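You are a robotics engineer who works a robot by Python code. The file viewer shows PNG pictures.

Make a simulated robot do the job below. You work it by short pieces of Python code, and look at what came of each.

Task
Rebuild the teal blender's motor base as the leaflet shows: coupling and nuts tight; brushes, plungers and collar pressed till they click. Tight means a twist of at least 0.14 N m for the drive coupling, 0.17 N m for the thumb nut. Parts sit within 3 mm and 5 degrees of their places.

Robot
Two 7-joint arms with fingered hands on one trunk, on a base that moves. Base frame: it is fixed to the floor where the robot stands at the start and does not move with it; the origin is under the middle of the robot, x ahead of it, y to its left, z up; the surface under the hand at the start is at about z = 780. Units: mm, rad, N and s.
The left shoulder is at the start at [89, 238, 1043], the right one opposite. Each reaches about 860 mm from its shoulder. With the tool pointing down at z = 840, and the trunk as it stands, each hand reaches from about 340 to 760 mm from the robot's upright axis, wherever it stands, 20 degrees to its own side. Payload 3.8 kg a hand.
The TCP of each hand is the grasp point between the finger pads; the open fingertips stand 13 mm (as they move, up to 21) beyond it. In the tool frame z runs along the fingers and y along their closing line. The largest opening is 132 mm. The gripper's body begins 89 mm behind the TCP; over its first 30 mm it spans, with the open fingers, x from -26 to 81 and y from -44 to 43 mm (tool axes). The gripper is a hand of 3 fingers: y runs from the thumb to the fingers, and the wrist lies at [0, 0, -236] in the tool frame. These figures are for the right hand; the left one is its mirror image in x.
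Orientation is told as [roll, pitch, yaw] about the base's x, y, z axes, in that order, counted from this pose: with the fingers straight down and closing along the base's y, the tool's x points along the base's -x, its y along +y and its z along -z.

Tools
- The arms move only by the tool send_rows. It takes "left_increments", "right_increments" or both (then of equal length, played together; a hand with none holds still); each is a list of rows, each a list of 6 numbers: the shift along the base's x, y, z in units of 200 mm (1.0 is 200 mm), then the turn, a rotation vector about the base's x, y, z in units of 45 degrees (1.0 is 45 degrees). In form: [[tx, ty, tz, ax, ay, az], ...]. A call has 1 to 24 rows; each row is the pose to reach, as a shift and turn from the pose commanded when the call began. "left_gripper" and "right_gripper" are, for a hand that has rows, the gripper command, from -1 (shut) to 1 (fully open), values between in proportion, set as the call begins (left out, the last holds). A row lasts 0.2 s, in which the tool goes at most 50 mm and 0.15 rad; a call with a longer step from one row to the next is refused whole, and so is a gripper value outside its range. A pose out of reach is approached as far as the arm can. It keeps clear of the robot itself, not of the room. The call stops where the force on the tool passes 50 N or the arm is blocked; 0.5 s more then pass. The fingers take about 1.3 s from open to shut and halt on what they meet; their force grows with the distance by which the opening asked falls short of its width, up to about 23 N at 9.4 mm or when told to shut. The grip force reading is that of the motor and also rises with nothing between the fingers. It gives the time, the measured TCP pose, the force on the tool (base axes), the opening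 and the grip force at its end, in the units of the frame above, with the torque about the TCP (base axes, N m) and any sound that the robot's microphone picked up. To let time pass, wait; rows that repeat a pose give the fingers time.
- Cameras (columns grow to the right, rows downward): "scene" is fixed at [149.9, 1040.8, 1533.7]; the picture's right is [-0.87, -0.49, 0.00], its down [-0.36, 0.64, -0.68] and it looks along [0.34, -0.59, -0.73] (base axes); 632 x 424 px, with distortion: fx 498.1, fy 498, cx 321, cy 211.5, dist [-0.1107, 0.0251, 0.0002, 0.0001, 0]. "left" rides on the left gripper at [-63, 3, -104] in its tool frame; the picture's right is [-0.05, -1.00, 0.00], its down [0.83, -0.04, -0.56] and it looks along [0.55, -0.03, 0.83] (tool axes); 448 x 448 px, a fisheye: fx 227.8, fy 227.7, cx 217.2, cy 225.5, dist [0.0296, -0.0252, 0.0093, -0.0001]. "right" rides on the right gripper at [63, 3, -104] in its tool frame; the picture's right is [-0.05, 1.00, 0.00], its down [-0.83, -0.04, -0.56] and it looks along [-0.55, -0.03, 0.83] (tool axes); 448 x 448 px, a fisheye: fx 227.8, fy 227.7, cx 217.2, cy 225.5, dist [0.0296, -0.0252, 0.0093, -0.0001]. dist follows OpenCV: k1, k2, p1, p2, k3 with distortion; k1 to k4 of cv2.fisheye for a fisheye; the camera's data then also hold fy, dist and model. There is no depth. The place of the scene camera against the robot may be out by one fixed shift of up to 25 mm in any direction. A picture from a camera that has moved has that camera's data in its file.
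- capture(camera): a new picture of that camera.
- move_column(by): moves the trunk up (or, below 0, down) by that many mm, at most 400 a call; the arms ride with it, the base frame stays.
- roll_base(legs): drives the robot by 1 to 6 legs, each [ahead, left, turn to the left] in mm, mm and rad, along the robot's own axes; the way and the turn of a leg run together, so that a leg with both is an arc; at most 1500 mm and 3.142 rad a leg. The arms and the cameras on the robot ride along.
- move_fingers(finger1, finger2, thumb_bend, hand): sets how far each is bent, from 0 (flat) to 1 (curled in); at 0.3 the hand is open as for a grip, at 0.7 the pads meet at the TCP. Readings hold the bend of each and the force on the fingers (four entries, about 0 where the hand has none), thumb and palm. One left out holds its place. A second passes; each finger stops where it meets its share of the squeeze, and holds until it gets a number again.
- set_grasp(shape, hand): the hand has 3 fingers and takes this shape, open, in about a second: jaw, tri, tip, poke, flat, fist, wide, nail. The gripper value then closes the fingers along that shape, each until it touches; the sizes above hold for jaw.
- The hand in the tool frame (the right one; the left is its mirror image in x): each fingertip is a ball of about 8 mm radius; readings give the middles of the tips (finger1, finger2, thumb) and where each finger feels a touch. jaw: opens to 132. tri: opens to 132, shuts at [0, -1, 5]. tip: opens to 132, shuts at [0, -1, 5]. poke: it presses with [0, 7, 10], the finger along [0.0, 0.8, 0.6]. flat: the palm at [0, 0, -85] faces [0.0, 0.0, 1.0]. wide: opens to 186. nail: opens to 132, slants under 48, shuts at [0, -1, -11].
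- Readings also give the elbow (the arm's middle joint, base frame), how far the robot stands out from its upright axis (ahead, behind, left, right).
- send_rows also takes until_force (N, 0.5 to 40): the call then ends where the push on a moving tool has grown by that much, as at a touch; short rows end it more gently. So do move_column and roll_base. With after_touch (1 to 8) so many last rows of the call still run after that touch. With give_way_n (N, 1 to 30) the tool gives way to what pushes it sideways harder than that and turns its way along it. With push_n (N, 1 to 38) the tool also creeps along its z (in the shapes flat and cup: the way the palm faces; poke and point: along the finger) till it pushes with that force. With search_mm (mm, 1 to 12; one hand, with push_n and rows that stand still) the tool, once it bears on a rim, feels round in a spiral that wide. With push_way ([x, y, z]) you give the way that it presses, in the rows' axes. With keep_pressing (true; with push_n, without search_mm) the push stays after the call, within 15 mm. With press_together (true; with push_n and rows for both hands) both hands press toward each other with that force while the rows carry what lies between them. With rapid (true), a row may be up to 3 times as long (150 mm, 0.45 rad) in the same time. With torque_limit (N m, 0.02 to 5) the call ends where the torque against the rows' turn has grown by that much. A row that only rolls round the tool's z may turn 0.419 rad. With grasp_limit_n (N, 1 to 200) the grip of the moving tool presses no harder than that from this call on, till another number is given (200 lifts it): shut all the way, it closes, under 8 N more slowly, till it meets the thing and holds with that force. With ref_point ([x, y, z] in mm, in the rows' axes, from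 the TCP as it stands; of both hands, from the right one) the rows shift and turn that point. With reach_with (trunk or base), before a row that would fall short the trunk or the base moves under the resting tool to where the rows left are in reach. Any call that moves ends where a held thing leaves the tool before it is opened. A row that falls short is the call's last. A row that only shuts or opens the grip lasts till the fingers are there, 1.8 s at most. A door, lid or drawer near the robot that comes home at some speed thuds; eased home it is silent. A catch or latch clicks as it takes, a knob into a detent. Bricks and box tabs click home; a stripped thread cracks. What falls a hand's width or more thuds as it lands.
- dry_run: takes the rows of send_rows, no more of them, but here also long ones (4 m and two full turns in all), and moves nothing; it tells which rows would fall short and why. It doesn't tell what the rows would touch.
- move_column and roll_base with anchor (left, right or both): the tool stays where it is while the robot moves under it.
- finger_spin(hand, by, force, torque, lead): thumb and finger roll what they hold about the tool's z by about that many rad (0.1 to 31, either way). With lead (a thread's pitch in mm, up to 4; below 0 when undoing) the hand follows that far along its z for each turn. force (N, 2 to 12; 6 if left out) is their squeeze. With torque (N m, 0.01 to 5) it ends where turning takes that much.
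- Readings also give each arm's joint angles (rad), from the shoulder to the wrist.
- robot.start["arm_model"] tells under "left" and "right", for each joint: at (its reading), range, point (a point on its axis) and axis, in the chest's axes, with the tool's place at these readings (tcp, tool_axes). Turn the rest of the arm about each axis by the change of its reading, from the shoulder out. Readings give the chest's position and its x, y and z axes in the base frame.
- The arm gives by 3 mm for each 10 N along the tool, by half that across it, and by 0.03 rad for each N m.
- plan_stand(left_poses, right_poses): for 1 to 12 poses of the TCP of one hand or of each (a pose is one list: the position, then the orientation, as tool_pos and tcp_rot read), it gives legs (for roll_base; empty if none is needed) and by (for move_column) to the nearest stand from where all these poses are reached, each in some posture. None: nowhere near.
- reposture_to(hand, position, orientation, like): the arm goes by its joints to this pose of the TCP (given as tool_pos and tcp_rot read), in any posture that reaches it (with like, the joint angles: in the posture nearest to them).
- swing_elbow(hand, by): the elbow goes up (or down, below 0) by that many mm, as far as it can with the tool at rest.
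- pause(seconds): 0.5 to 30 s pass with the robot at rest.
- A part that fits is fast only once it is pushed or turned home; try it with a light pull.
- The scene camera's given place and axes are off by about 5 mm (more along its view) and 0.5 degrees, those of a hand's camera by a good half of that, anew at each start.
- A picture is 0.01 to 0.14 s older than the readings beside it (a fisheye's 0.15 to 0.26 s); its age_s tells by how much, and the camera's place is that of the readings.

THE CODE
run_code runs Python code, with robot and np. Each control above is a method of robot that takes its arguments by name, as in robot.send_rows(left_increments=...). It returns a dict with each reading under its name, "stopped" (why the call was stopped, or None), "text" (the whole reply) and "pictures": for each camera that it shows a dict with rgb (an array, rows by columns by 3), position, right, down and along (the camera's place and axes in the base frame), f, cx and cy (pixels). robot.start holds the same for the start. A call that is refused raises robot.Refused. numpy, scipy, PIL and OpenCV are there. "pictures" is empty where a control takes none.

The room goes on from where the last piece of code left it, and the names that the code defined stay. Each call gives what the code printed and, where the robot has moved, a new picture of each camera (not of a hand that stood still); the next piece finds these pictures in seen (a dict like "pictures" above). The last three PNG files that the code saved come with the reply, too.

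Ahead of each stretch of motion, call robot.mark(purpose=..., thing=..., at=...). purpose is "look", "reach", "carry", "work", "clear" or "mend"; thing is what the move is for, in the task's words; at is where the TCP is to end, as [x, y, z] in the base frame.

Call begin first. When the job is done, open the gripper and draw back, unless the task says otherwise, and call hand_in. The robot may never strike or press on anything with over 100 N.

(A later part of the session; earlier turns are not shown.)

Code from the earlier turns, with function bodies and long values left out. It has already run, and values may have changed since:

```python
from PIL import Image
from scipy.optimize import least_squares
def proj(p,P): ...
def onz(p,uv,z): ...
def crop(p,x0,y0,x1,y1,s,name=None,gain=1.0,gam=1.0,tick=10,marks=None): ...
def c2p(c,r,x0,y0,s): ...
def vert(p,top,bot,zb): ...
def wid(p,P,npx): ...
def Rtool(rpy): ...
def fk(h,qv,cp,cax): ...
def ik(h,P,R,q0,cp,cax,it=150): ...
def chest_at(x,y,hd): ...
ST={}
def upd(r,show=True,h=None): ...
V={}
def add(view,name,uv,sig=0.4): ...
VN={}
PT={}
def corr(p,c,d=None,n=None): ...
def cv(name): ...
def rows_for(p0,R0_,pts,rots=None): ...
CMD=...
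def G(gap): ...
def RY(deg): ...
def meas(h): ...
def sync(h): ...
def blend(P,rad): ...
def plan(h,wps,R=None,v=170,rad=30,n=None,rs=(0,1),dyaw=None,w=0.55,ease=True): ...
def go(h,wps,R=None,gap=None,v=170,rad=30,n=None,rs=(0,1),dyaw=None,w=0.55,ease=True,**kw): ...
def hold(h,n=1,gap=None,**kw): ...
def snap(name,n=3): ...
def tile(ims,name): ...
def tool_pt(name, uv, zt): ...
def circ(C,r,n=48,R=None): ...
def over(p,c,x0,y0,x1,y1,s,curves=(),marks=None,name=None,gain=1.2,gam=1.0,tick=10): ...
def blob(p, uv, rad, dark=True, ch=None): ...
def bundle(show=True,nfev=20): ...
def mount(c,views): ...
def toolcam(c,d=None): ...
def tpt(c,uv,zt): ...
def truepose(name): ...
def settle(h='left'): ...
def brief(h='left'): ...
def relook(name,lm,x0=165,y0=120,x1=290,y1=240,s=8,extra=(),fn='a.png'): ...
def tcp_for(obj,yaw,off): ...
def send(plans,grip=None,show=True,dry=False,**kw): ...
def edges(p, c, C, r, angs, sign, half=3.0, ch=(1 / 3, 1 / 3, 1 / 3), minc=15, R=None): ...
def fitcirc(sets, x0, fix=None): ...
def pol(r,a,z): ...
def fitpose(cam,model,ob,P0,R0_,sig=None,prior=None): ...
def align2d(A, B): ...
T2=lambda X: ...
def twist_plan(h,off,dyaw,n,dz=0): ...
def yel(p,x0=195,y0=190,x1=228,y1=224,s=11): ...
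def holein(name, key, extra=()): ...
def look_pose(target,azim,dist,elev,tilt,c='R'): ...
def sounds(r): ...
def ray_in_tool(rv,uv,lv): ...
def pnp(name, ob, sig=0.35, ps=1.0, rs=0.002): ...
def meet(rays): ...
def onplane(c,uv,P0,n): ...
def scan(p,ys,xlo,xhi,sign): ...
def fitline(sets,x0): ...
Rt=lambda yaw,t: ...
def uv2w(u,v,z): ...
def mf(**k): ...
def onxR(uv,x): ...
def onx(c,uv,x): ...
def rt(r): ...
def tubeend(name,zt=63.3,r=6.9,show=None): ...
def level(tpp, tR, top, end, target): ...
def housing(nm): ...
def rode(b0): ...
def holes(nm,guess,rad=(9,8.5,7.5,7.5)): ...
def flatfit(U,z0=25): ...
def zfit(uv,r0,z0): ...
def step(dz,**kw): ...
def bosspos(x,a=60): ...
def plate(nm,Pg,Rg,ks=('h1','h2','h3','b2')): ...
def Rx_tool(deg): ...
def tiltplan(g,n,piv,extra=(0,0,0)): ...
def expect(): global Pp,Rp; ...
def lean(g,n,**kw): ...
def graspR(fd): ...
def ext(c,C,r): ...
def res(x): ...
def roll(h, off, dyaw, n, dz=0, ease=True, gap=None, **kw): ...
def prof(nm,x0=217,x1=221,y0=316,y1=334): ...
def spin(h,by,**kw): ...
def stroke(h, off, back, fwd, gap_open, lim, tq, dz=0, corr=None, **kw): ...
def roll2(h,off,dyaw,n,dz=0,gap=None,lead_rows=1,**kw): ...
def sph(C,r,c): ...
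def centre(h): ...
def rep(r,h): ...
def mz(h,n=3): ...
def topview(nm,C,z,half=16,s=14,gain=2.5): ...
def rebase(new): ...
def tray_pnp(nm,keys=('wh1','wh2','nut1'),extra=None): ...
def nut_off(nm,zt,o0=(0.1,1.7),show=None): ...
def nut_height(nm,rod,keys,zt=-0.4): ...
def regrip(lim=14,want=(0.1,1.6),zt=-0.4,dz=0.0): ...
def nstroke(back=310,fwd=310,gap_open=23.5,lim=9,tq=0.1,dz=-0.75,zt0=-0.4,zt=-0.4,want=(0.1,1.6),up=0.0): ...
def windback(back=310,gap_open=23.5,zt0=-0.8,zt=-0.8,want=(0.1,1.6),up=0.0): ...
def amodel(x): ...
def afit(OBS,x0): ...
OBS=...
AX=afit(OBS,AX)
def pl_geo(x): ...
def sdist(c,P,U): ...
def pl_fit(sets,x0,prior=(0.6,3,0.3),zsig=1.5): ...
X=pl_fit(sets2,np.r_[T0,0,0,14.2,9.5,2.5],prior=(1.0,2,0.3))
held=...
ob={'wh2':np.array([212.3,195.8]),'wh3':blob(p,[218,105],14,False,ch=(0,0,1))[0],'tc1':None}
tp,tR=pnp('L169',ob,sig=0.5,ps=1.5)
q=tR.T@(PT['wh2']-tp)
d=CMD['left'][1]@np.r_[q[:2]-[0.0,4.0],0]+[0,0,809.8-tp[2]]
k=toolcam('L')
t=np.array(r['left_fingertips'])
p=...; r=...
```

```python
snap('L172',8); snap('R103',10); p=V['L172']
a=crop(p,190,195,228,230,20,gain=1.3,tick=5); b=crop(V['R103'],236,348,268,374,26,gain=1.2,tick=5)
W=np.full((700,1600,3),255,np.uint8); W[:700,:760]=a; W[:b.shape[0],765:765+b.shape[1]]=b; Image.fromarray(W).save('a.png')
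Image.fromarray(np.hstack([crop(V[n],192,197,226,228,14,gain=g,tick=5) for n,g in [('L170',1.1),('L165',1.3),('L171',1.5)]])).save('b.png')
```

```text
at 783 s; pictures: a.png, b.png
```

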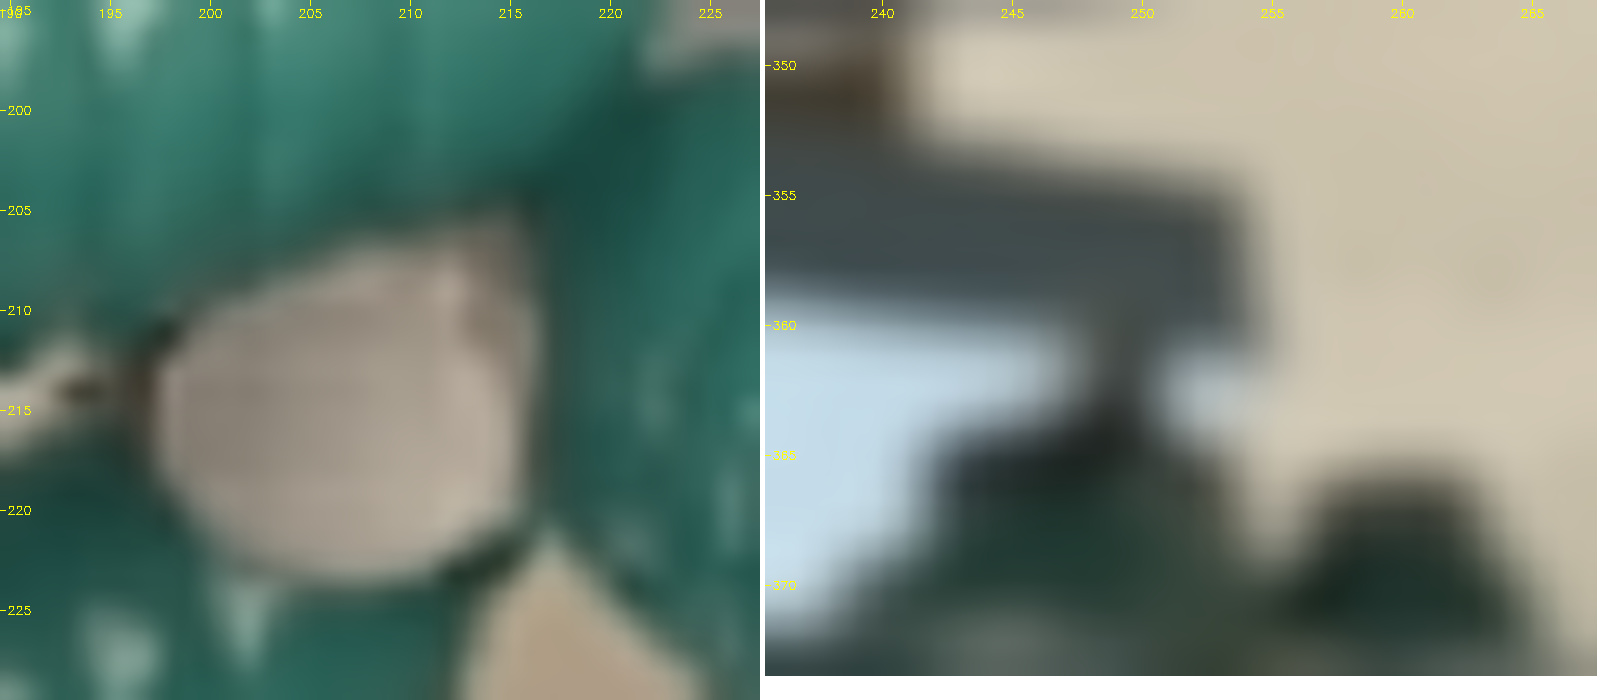

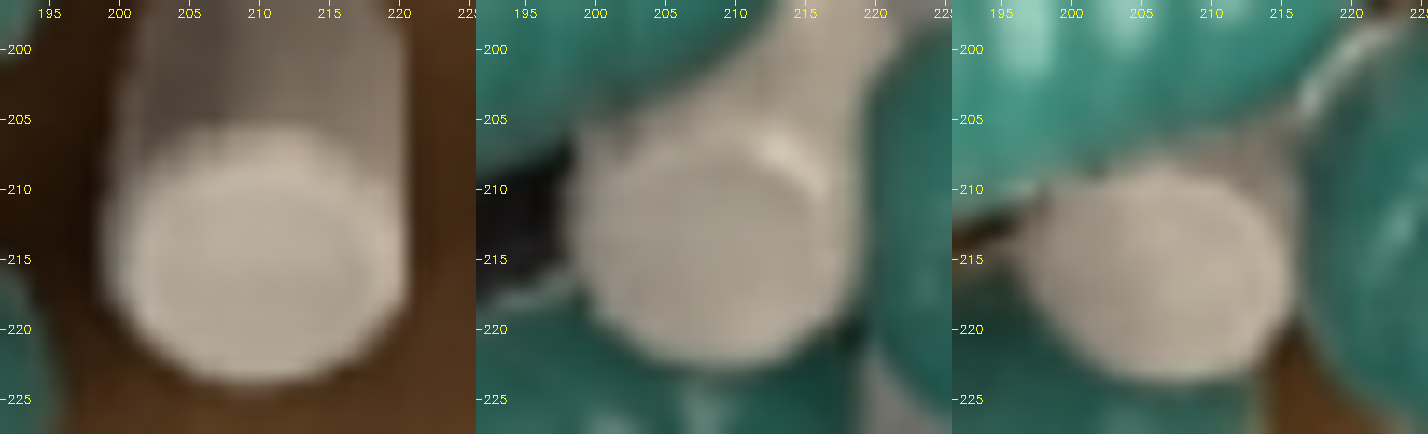

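```python
cl=cv('L172'); a=crop(p,126,94,146,114,14,tick=5); print(proj(cl,PT['tc2'][None]))
OBS['L172']={'nB':blob(p,[229.8,125.8],23,True,ch=(0,0,1))[0],'b3':blob(p,[298.6,202.0],5.2,True)[0],'nA':[329.3,162.3],'tc2':[136.2,104.3]}
print(OBS['L172']); b=crop(p,305,138,350,182,280/44,tick=5,marks=[OBS['L172']['nA']],gain=1.5)
Image.fromarray(np.hstack([a,b[:280]])).save('a.png')
AX=afit(OBS,AX); VN['R103']=VN['R98']; cl=cv('L172'); tp,tR=truepose('L172'); print(tp)
over(p,cl,185,150,245,230,10,curves=[circ(PT['b2'],6.5,24),circ(np.r_[PT['b2'][:2],888],6.5,24)],gain=1.5,name='b.png',tick=5);
```

```text
[[134.67 106.  ]]
{'nB': array([229.46, 126.77]), 'b3': array([299.18, 202.37]), 'nA': [329.3, 162.3], 'tc2': [136.2, 104.3]}
Traceback (most recent call last):
  File "code299", line 5, in <module>
    AX=afit(OBS,AX); VN['R103']=VN['R98']; cl=cv('L172'); tp,tR=truepose('L172'); print(tp)
  File "code288", line 15, in afit
    s=least_squares(res,np.r_[x0,np.zeros(6*len(nms))],x_scale=[1]*7+[1,1,1,.002,.002,.002]*len(nms),loss='soft_l1',f_scale=2)
  File "code288", line 12, in res
    n=z[7+6*i:13+6*i]; c=corr(V[nm],nm[0],None,n); ks=list(OBS[nm])
                              ~^^^^
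KeyError: 'b3x'
at 783 s; pictures: a.png
```

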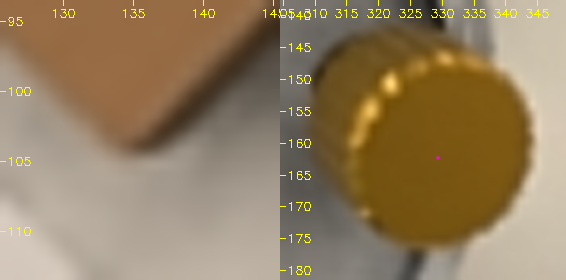

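```python
AOB={k:OBS[k] for k in ['L160','L165','R98','L172']}
for k in AOB: OBS.pop(k)
AOB['L172'].update({'nA':[329.8,161.6],'tc2':[134.3,103.8]})
AX=afit(AOB,AX); VN['R103']=VN['R98']; cl=cv('L172'); tp,tR=truepose('L172'); print(tp)
over(p,cl,185,150,245,230,10,curves=[circ(PT['b2'],6.5,24),circ(np.r_[PT['b2'][:2],888],6.5,24)],gain=1.5,name='b.png',tick=5)
cr=cv('R103')
def tipfit(tp,tR,cr,col,row,y0=4.4,sy=0.7,z0=22.0):
    f=lambda x:np.r_[(proj(cr,(tp+tR@x)[None])[0,0]-col)/0.3,(x[1]-y0)/sy,(x[2]-z0)/0.8,(x[0]-0.3)/1.5]
    s=least_squares(f,[0.3,y0,z0]); print(s.x,s.fun,proj(cr,(tp+tR@s.x)[None])); return s.x
TIP=tipfit(tp,tR,cr,248.9,361); TOP=np.array([0.3,7.0,-1.3])
print(tpt('L',np.array([[206.3,215.7],[208.7,215.0]]),-1.3))
```

```text
L160 [ 0.3 -0.6 -2.5] {'b1': [0.1, 0.2], 'b2': [-0.1, -0.2], 'nA': [-0.1, -0.2], 'nB': [0.1, 0.1]}
L165 [-0.2 -0.1  0.3] {'b1': [-0.2, 0.2], 'nC': [-0.5, 0.2], 'b3': [0.9, -0.8], 'wh2': [-0.0, -0.2], 'tc2': [0.1, 0.4]}
R98 [-0.8 -2.7  3.4] {'nA': [-0.1, -0.7], 'nB': [-0.1, -0.1], 'nC': [0.1, -0.2], 'b3': [0.3, 0.2], 'b2': [-0.2, 1.0]}
L172 [-1.5 -1.8  0.3] {'nB': [0.1, 0.1], 'b3': [-0.2, 0.2], 'nA': [0.0, -0.2], 'tc2': [-0.0, 0.0]}
model [415.46 520.07   0.71 414.78 520.47   0.39 911.65]
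[382.   537.46 943.48]
[ 0.45  4.41 22.  ] [-0.03  0.02 -0.    0.1 ] [[248.89 359.59]]
[[ 0.77  6.38 -1.3 ]
 [ 0.25  5.08 -1.3 ]]
at 783 s; pictures: b.png
```

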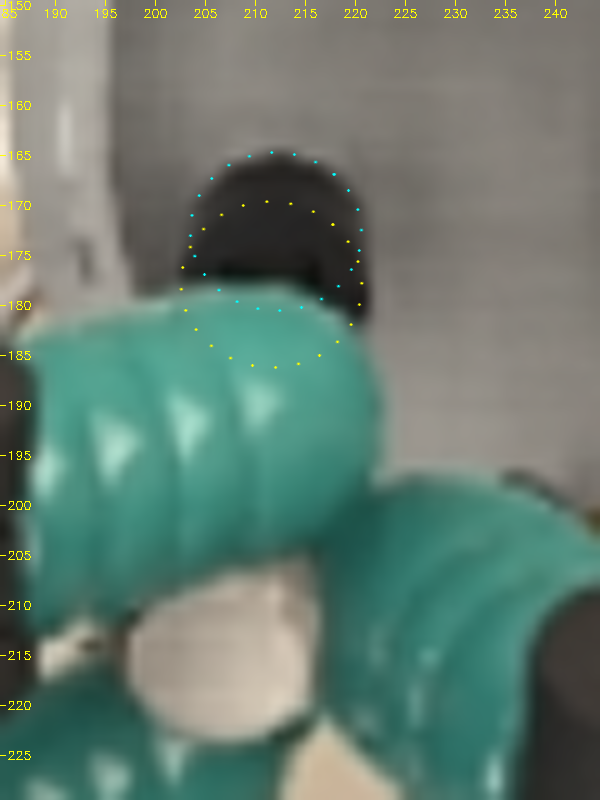

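```python
TOP=np.array([0.4,7.0,-1.3]); tgtb=PT['b2']+(RY(40)@np.array([0,-0.2,0]))
d,dR=level(tp,tR,TOP,TIP,tgtb+[0,0,4.0])
r=go('left',[CMD['left'][0]+d],dR@CMD['left'][1],n=5,show=False); rep(r,'left'); print(r['left_fingertips']); settle(); snap('L173',4); snap('R104',8); VN['R104']=VN['R98']
p=V['L173']; cl=cv('L173')
ob={'nB':blob(p,proj(cl,PT['nB'][None])[0]+[0,-3],27,True,ch=(0,0,1))[0],'b3':blob(p,proj(cl,PT['b3'][None])[0]+[0,-3],6,True)[0]}
c2=cv('L172'); PT['w1']=onz(c2,blob(V['L172'],[296.6,114.8],12,False,ch=(0,0,1))[0][None]+[0.8,0.2],914.0)[0]
print(ob,PT['w1'],proj(cl,PT['w1'][None]),proj(cl,PT['tc2'][None]))
tp,tR=pnp('L173',ob,sig=0.5,ps=2); tipw=tp+tR@TIP; topw=tp+tR@TOP; print(tipw,tgtb-tipw,topw-tipw)
x=np.r_[topw,(tipw-topw)[:2]/(topw-tipw)[2],X[5:8]]; head,stem,tip,ax=pl_geo(x)
a=over(p,cv('L173'),180,90,350,250,5.25,curves=[head[::4],stem[::4],circ(PT['b2'],6.5,24),circ(np.r_[PT['b2'][:2],888],6.5,24),circ(PT['nA'],11,24),circ(PT['nB'],11,24)],marks=np.array([PT[k] for k in ['b3','w1']]),gain=1.3); b=over(V['R104'],cv('R104'),230,328,270,375,840/47,curves=[head[::3],stem[::3],circ(PT['b2'],6.25,24)],gain=1.3,tick=5)
Image.fromarray(np.hstack([a[:840],b[:840]])).save('a.png')
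```

```text
tilt 6.04 shift [  3.04  -0.02 -19.71]
t 784.5 done 0 p [385.8, 538.0, 922.6] F [0.2, 0.4, -0.8] M [0.01, 0.01, 0.02] ff [2.4, 4.2, 0.1, 0.1, 4.2, 0.0] ctr [0.3 5.8] R 12.4 j [1.765, 0.349] stop None []
[[-12.1, 4.6, 4.4], [12.5, 8.0, 4.4], [-0.2, -6.6, 3.1]]
{'nB': array([229.68, 136.93]), 'b3': array([309.23, 223.45])} [451.57 539.3  914.  ] [[307.53 126.09]] [[140.9  109.95]]
L173 pnp [-0.68 -0.81  1.12] [-0.01  0.01 -0.01] [ 0.  -0.1 -0.1  0.2]
[379.95 542.21 902.51] [ 0.42  0.2  -4.11] [-0.23  0.06 23.44]
at 785 s; pictures: scene, left, a.png
```

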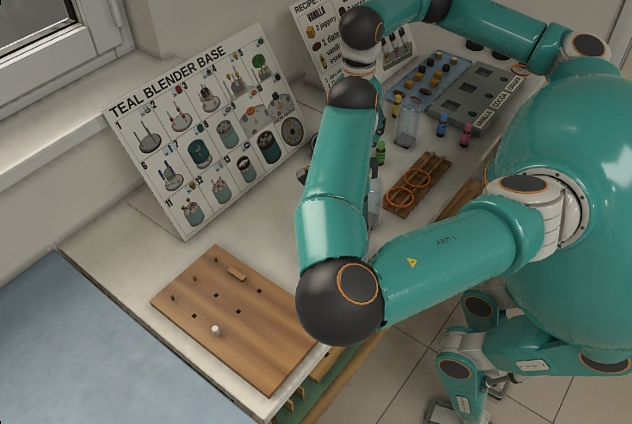

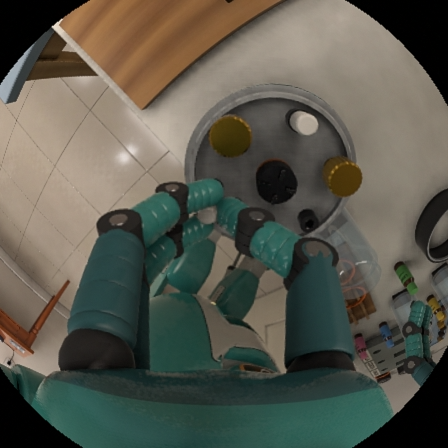

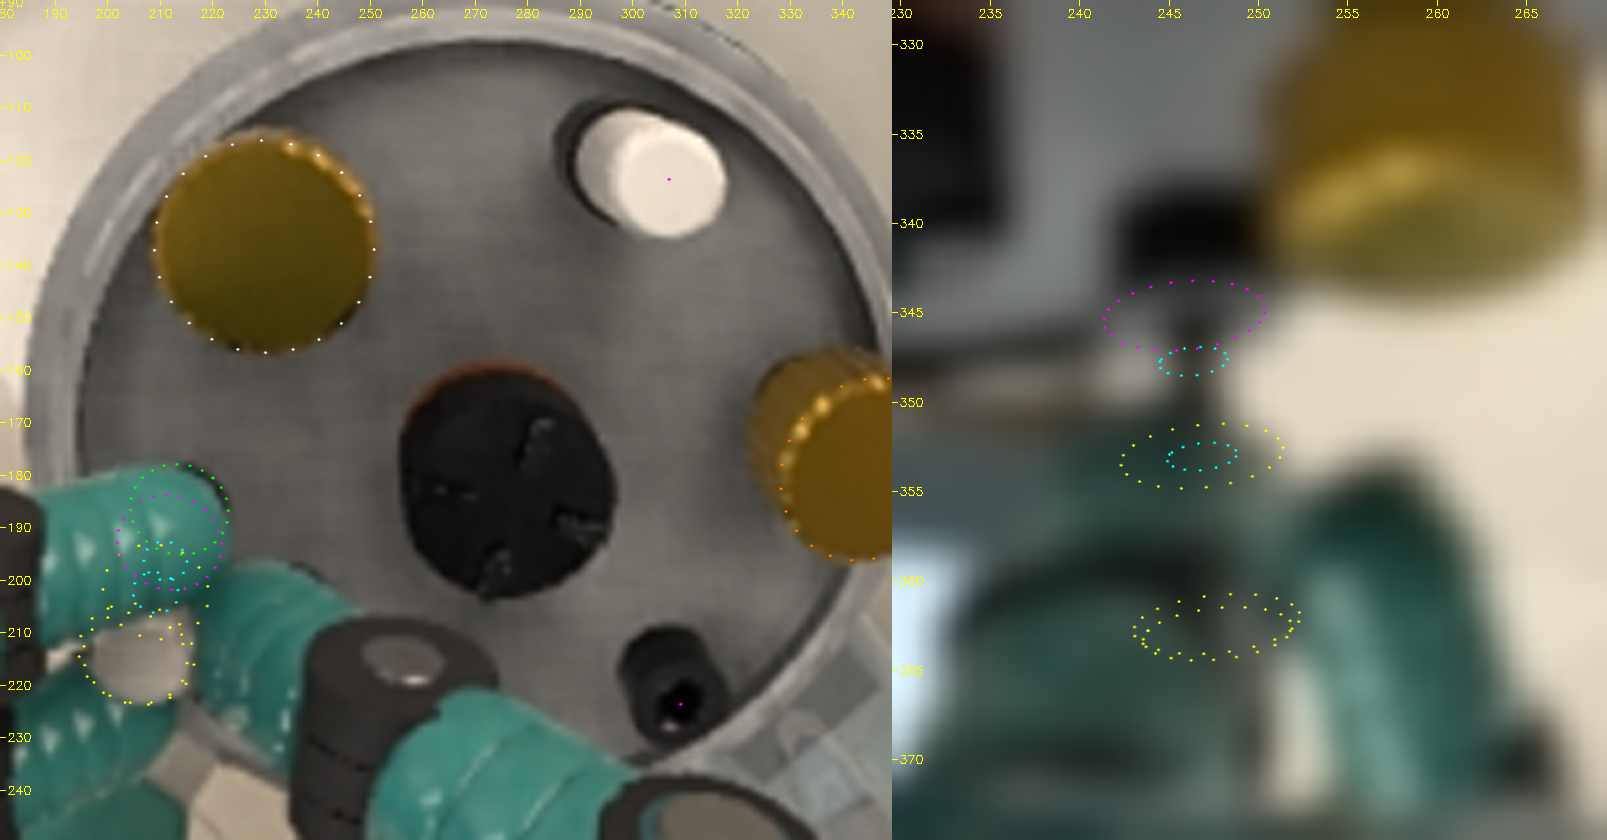

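```python
p=CMD['left'][0].copy()
robot.mark(purpose='work',thing='second plunger into its boss on the top plate',at=(p+[0.42,0.2,-13]).tolist())
r=go('left',[p+[0.42,0.2,-1.5],p+[0.42,0.2,-9.5]],n=7,ease=False,until_force=3,show=False); rep(r,'left'); print(CMD['left'][0], r['text'][-400:])
settle(); brief()
snap('L174'); snap('R105')
a=crop(V['L174'],150,170,290,330,5,None,gain=1.3); 
cr=cv('R105'); VN['R105']=VN['R98']; cr=cv('R105'); uv=proj(cr,PT['b2'][None])[0].astype(int); print(uv)
b=crop(V['R105'],uv[0]-50,uv[1]-60,uv[0]+50,uv[1]+40,8,None,gain=1.3)
Image.fromarray(np.concatenate([a,b],1)).save('a.png')
```

```text
t 786.9 done 0 p [386.6, 538.2, 913.0] F [-0.6, -0.1, -1.1] M [-0.02, -0.01, -0.02] ff [2.3, 5.0, 0.1, 0.0, 4.0, 0.0] ctr [0.3 5.8] R 12.4 j [1.744, 0.347] stop None []
[386.15 538.21 916.09]  0.55, -1.162, 1.628, 1.749, -1.735, -1.861]
right_elbow: [458.6, 40.8, 1115.8]
left joints allow a turn about the tool's z of: [3.316, -2.618]
trunk travel left (down, up): [-346.0, 135.0]
robot x, y, heading: [46.8, 262.7, 0.002]
stands out: [501.0, 280.0, 585.0, 307.0]
chest position: [92.2, 265.0, 1046.1]
chest axes: [[0.8714, 0.0007, -0.4905], [-0.0008, 1.0, 0.0001], [0.4905, 0.0003, 0.8714]]
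  left [386.6, 538.2, 913.0] cmd [386.15 538.21 916.09] F [-0.6, -1.6, -0.4] gap 0.8 ff [2.4, 5.0, 0.0, 0.0, 4.0, 0.0] stop None t 787.4
[245 345]
at 787 s; pictures: scene, left, a.png
```

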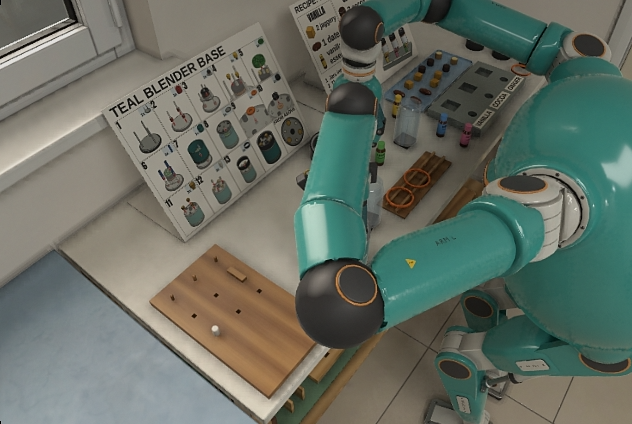

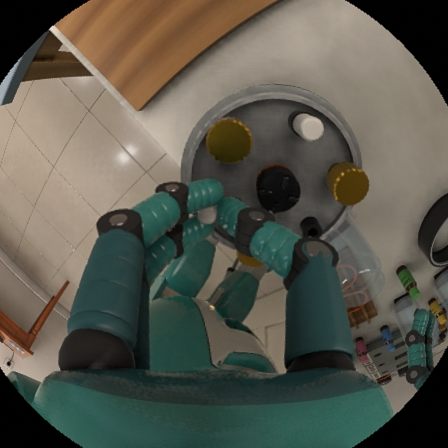

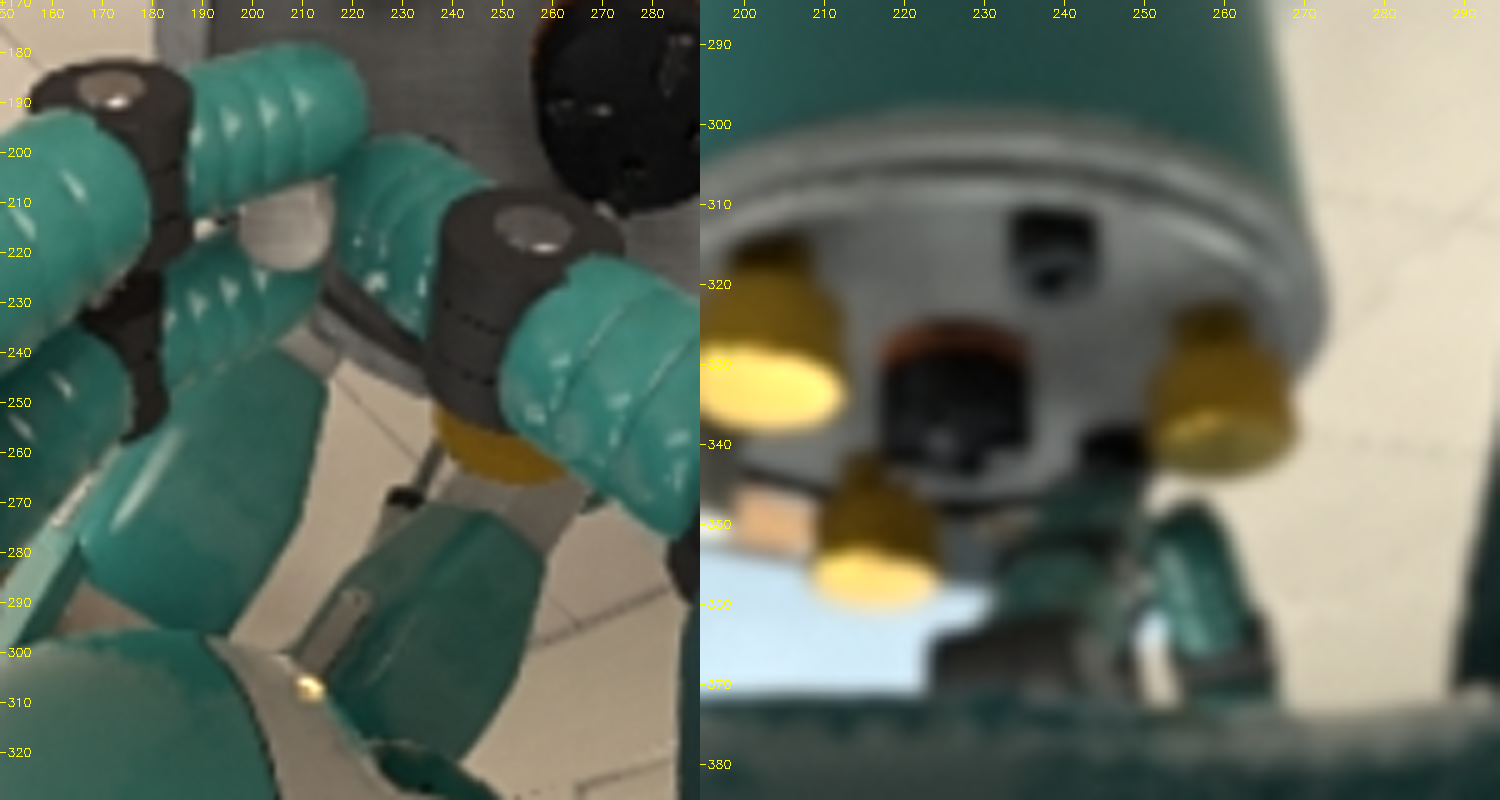

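```python
p=CMD['left'][0].copy()
r=go('left',[p+[0,0,-7.5]],n=7,ease=False,until_force=12,show=False); rep(r,'left'); print(CMD['left'][0])
settle(); brief()
```

```text
t 789.1 done 0 p [386.4, 536.8, 910.2] F [0.0, -1.1, 10.0] M [0.01, 0.01, 0.0] ff [3.5, 6.9, 0.0, 0.0, 8.3, 0.1] ctr [0.2 6.5] R 12.4 j [1.733, 0.347] stop None ['heard: snap']
[386.15 538.21 908.59]
  left [386.4, 536.8, 910.2] cmd [386.15 538.21 908.59] F [-0.5, -0.7, 10.3] gap 0.3 ff [3.5, 6.9, 0.1, 0.0, 8.4, 0.0] stop None t 789.6
at 790 s; pictures: scene, left
```

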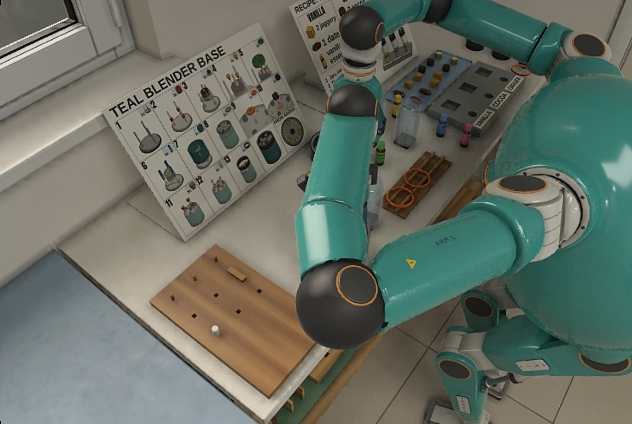

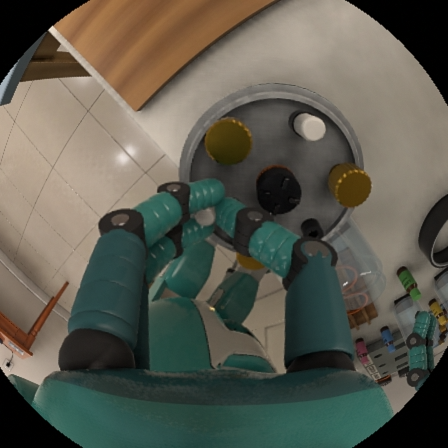

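```python
p=CMD['left'][0].copy()
r=go('left',[p+[0,0,6.3]],n=4,ease=False,show=False); rep(r,'left'); print(CMD['left'][0])
settle(); brief()
```

```text
t 790.9 done 0 p [386.7, 537.9, 911.7] F [-1.7, -1.3, -1.9] M [-0.02, -0.01, 0.02] ff [2.7, 6.3, 0.1, 0.1, 4.2, 0.1] ctr [0.3 6.7] R 12.6 j [1.74, 0.347] stop None []
[386.15 538.21 914.89]
  left [386.7, 537.9, 911.7] cmd [386.15 538.21 914.89] F [-2.1, -1.2, -2.5] gap 0.0 ff [3.0, 7.1, 0.0, 0.0, 5.7, 0.1] stop None t 791.4
at 791 s; pictures: scene
```

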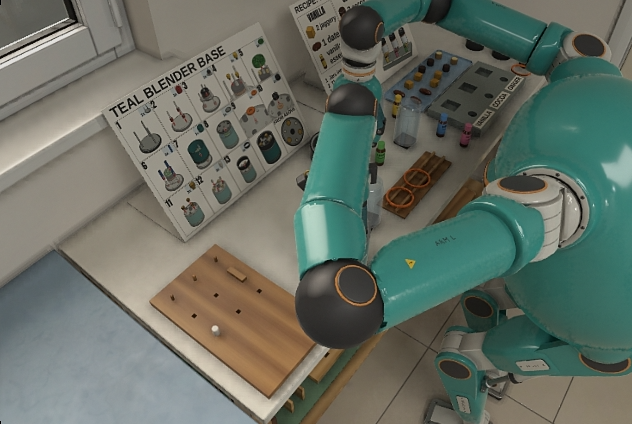

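```python
p=CMD['left'][0].copy()
robot.mark(purpose='clear',thing='second plunger',at=(p+[0,0,24]).tolist())
P=p+np.array([[0,0,z] for z in [-0.7,-0.7,3,12,24]])
r=send({'left':(P,np.zeros((5,3)))},{'left':G(18)},show=False); rep(r,'left')
OFFL=np.array([0.3,1.3,-1.5])
t=np.r_[tcp_for(PT['wh3'],83,(0,3.5)),831]-OFFL
robot.mark(purpose='reach',thing='third plunger on the tray',at=t.tolist())
p=CMD['left'][0].copy()
r=go('left',[p+[4,8,12],[440,630,950],[t[0]-5,t[1]-15,890],t],R=RY(83),gap=24,show=False); rep(r,'left')
settle(); brief(); snap('L175'); 
c=cv('L175'); print(proj(c,PT['wh3'][None]))
uv=proj(c,PT['wh3'][None])[0].astype(int)
over(V['L175'],c,uv[0]-60,uv[1]-60,uv[0]+60,uv[1]+60,7,[circ(PT['wh3'],6.15,24)],name='a.png',gain=1.1)
print([k for k in PT])
```

```text
t 793.4 done 0 p [385.8, 537.9, 935.6] F [0.0, -0.5, -0.1] M [0.02, 0.02, -0.02] ff [0.0, 0.1, 0.0, 0.0, 0.1, 0.0] ctr [0.6 1.2] R 19.7 j [1.798, 0.349] stop None []
t 796.4 done 0 p [521.0, 760.9, 828.6] F [-0.3, -0.5, 0.1] M [0.03, 0.0, -0.02] ff [0.0, 0.1, 0.1, 0.1, 0.0, 0.0] ctr [0.8 1.5] R 21.8 j [1.41, 0.112] stop None []
  left [520.8, 761.0, 829.0] cmd [520.73 759.83 832.5 ] F [0.4, 0.0, -0.8] gap 22.8 ff [0.1, 0.0, 0.0, 0.0, 0.0, 0.0] stop None t 796.9
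[[214.3 196.7]]
['r1', 'r2', 'r3', 'r4', 'o1', 'o2', 'Ab', 'Bb', 'Cb', 'At', 'Bt', 'Ct', 'red2', 'red3', 'wh1', 'wh2', 'wh3', 'nut2', 'nut3', 'wash', 'mh2', 'mh3', 'bh2', 'mshaft', 'yel1', 'yel2', 'nut1', 'tc1', 'tc2', 'red1', 'blue1', 'blue2', 'blue3', 'mh1', 'bh1', 'nb1', 'nb2', 'ntop', 'cap1', 'shl', 'cap2', 'b1', 'b2', 'Bt2', 'b3', 'nB', 'nC', 'nA', 'b3x', 'nCx', 'w1']
at 797 s; pictures: scene, left, a.png
```

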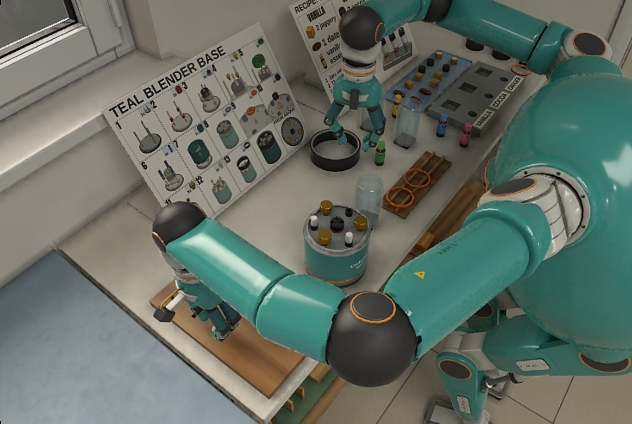

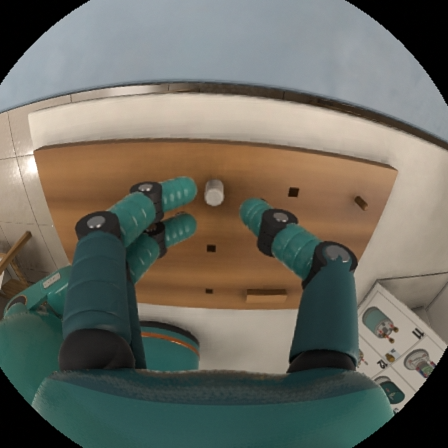

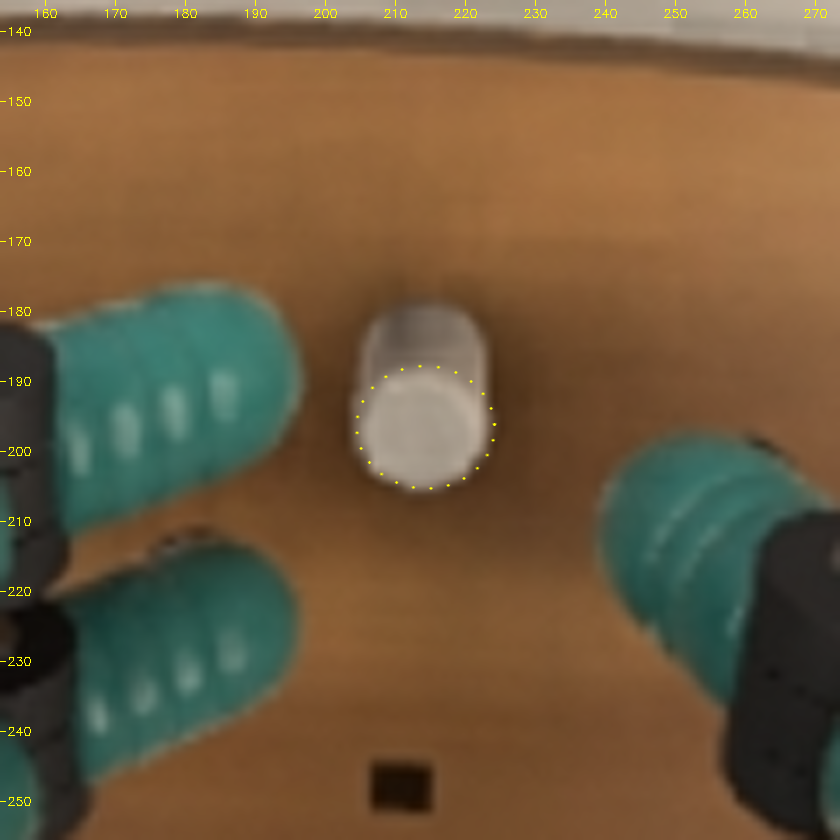

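```python
snap('S17',6)
c=cv('L175'); uv=blob(V['L175'],[214,196.7],11,False,ch=(0,0,1)); print(uv)
tp,tR=truepose('L175'); print(tp, CMD['left'][0])
w=onz(c,np.array([[213.9,196.9]]),811)[0]; print(w, tR.T@(w-tp))
tp2,tR2=tray_pnp('L175',keys=('wh3',),extra=None) if False else (tp,tR)
crop(V['S17'],280,110,420,300,5,'a.png',gain=1.2)
```

```text
(array([214.23, 195.97]), np.float64(18.293435808359202))
[519.88 760.8  830.48] [520.73 759.83 832.5 ]
[517.29 761.46 811.  ] [-0.5   2.59 19.49]
at 797 s; pictures: a.png
```

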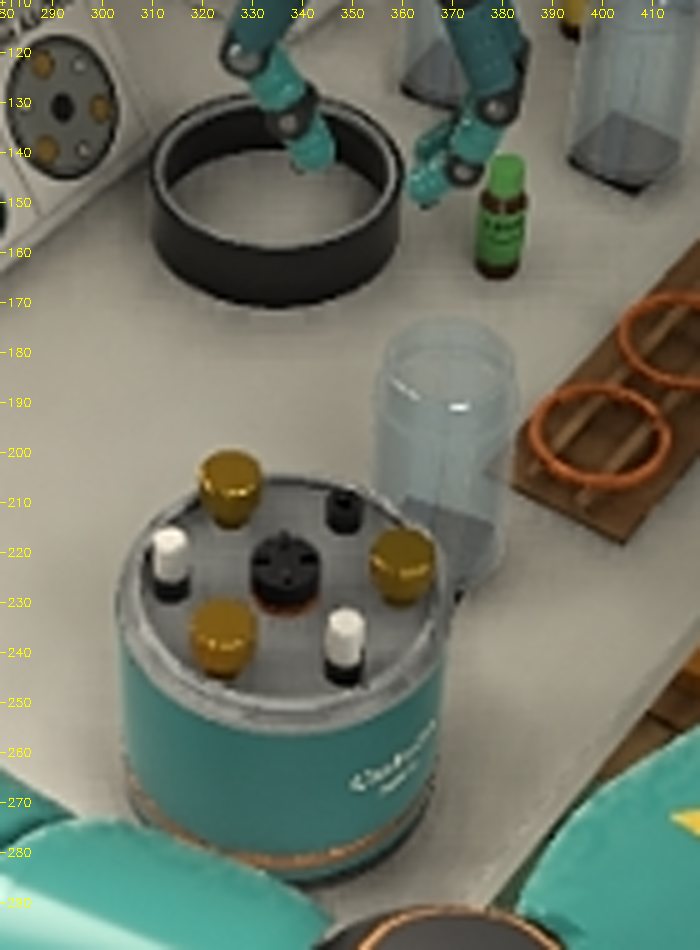

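```python
p=CMD['left'][0].copy()
d=tR@np.array([-0.5,-0.8,0]); d[2]=0
t=p+d+[0,0,-20.9]
robot.mark(purpose='reach',thing='third plunger on the tray',at=t.tolist())
r=go('left',[p+d+[0,0,-6],t],n=5,until_force=4,show=False); rep(r,'left')
r=hold('left',1,gap=0,grasp_limit_n=8,show=False); rep(r,'left')
settle(); brief(); print(ST['left_fingertips']); snap('L176')
crop(V['L176'],150,170,290,290,6,'a.png',gain=1.2)
```

```text
t 798.2 done 0 p [522.0, 759.5, 809.0] F [-1.0, 0.8, 2.4] M [0.01, -0.04, 0.0] ff [0.1, 0.0, 0.0, 0.1, 2.2, 0.1] ctr [0.8 1.3] R 21.9 j [1.361, 0.115] stop None []
t 798.9 done 0 p [522.0, 759.7, 809.2] F [1.7, 0.5, 2.2] M [-0.02, -0.06, 0.0] ff [0.0, 0.0, 0.0, 0.0, 2.5, 0.0] ctr [0.7 2.7] R 15.4 j [1.36, 0.115] stop None []
  left [521.5, 759.8, 809.3] cmd [521.58 760.23 811.6 ] F [1.3, 0.1, 2.7] gap 0.3 ff [1.6, 1.4, 0.0, 0.0, 4.8, 0.0] stop None t 799.4
[[-12.1, 7.3, 5.9], [11.7, 9.4, 5.9], [-0.4, -9.5, 5.4]]
at 799 s; pictures: scene, left, a.png
```

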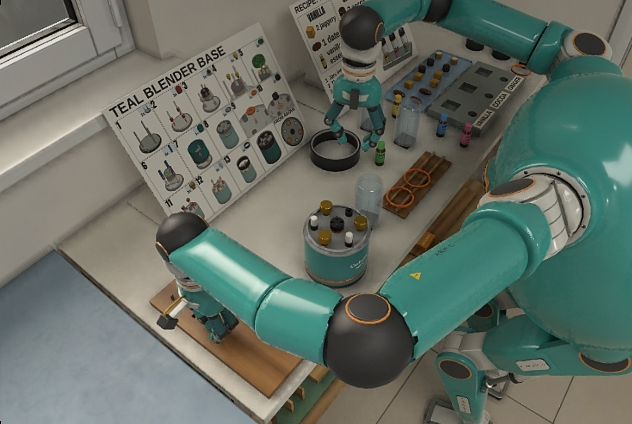

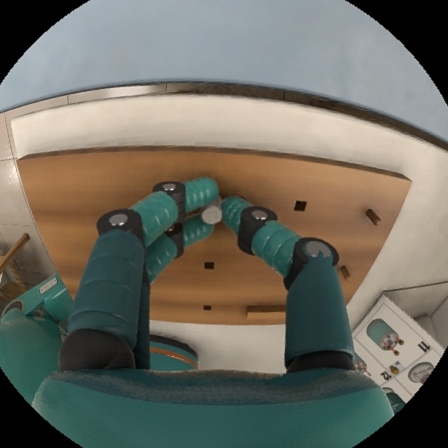

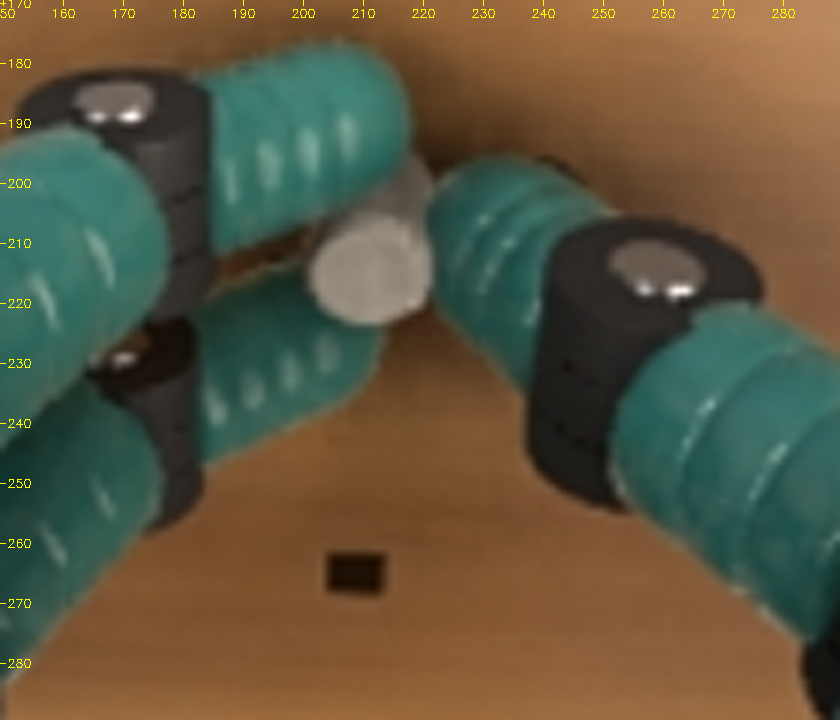

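```python
p=CMD['left'][0].copy()
robot.mark(purpose='carry',thing='third plunger to its boss on the top plate',at=[413,476,925])
P=p+np.array([[0,0,z] for z in [1.2,2.5,6,12,22]])
r=send({'left':(P,np.zeros((5,3)))},show=False); rep(r,'left'); print(ST['left_fingertips'])
# clearance check for the hand at b3 for candidate yaws
for yaw in [40,20,0,-20,60,80]:
    R=RY(yaw); t=np.r_[tcp_for(PT['b3'],yaw,(0,5.5)),911]
    tips=np.array([[-12,8,5.9],[12,9,5.9],[0,-9,5.4],[-12,20,5.9],[12,20,5.9],[0,-20,5.4]])
    W=t+tips@R.T
    print(yaw,{k:np.linalg.norm(W[:,:2]-PT[k][:2],axis=1).min().round(1) for k in ['nA','nC']},'coupling',np.linalg.norm(W[:,:2]-[415.5,520.1],axis=1).min().round(1))
```

```text
t 800.8 done 0 p [521.9, 760.2, 830.9] F [0.5, -0.7, 0.8] M [-0.02, 0.0, -0.01] ff [3.0, 5.1, 0.0, 0.0, 6.4, 0.0] ctr [0.5 5.8] R 12.5 j [1.415, 0.112] stop None []
[[-12.0, 5.1, 4.8], [12.6, 9.2, 4.7], [0.1, -6.7, 2.6]]
40 {'nA': np.float64(31.0), 'nC': np.float64(23.7)} coupling 21.9
20 {'nA': np.float64(29.4), 'nC': np.float64(21.2)} coupling 23.2
0 {'nA': np.float64(25.5), 'nC': np.float64(22.9)} coupling 27.7
-20 {'nA': np.float64(22.9), 'nC': np.float64(27.6)} coupling 24.5
60 {'nA': np.float64(34.1), 'nC': np.float64(27.5)} coupling 24.7
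80 {'nA': np.float64(26.1), 'nC': np.float64(22.7)} coupling 28.5
at 801 s; pictures: scene, left
```

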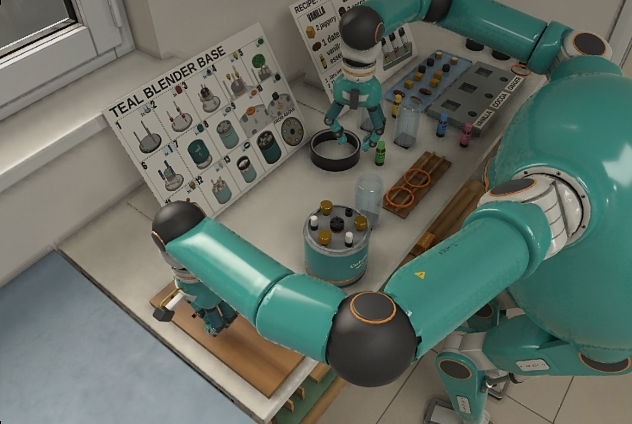

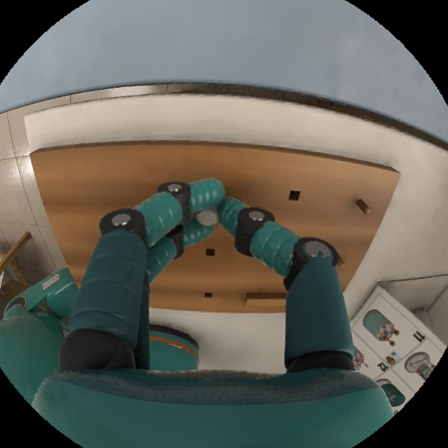

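```python
snap('L177')
ims=[crop(V[n],180,180,250,240,9,None,gain=1.5) for n in ['L177','L173']]
Image.fromarray(np.concatenate(ims,1)).save('a.png')
print(V['L177']['tips'],V['L173']['tips'])
print(TOP,TIP)
```

```text
[[-12.    5.1   4.8]
 [ 12.6   9.2   4.7]
 [  0.1  -6.7   2.6]] [[-12.1   4.6   4.4]
 [ 12.5   8.    4.4]
 [ -0.2  -6.6   3.1]]
[ 0.4  7.  -1.3] [ 0.45  4.41 22.  ]
at 801 s; pictures: a.png
```

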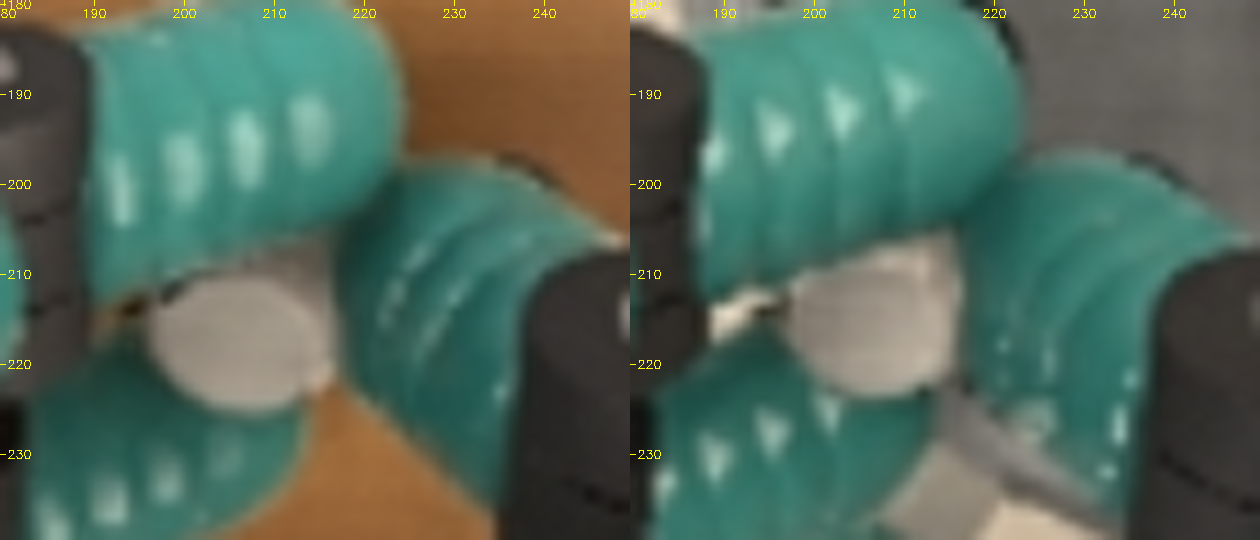

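```python
p=CMD['left'][0].copy()
t=np.r_[tcp_for(PT['b3'],60,(0,4.5)),938]-OFFL
robot.mark(purpose='carry',thing='third plunger to its boss on the top plate',at=t.tolist())
r=go('left',[p+[-3,-8,50],[480,670,952],[t[0]+3,t[1]+15,952],t],R=RY(60),show=False); rep(r,'left')
settle(); brief(); snap('L178'); snap('R106',5); VN['R106']=VN['R98']; snap('S18',5)
cr=cv('R106'); uv=proj(cr,(PT['b3']+[0,0,20])[None])[0].astype(int); print(uv)
a=crop(V['L178'],160,160,260,260,8,None,gain=1.4)
b=crop(V['R106'],uv[0]-40,uv[1]-40,uv[0]+40,uv[1]+40,10,None,gain=1.3)
Image.fromarray(np.concatenate([a,b],1)).save('a.png')
```

```text
t 804.1 done 0 p [416.4, 476.5, 934.0] F [-0.4, 0.4, 0.2] M [-0.02, 0.0, 0.0] ff [2.8, 5.1, 0.0, 0.0, 6.3, 0.1] ctr [0.  6.2] R 12.9 j [1.731, 0.82] stop None []
  left [416.4, 476.6, 933.9] cmd [416.51 475.96 939.5 ] F [0.3, 0.4, 0.0] gap 0.3 ff [2.9, 5.0, 0.0, 0.1, 6.3, 0.0] stop None t 804.6
[239 334]
at 805 s; pictures: scene, left, a.png
```

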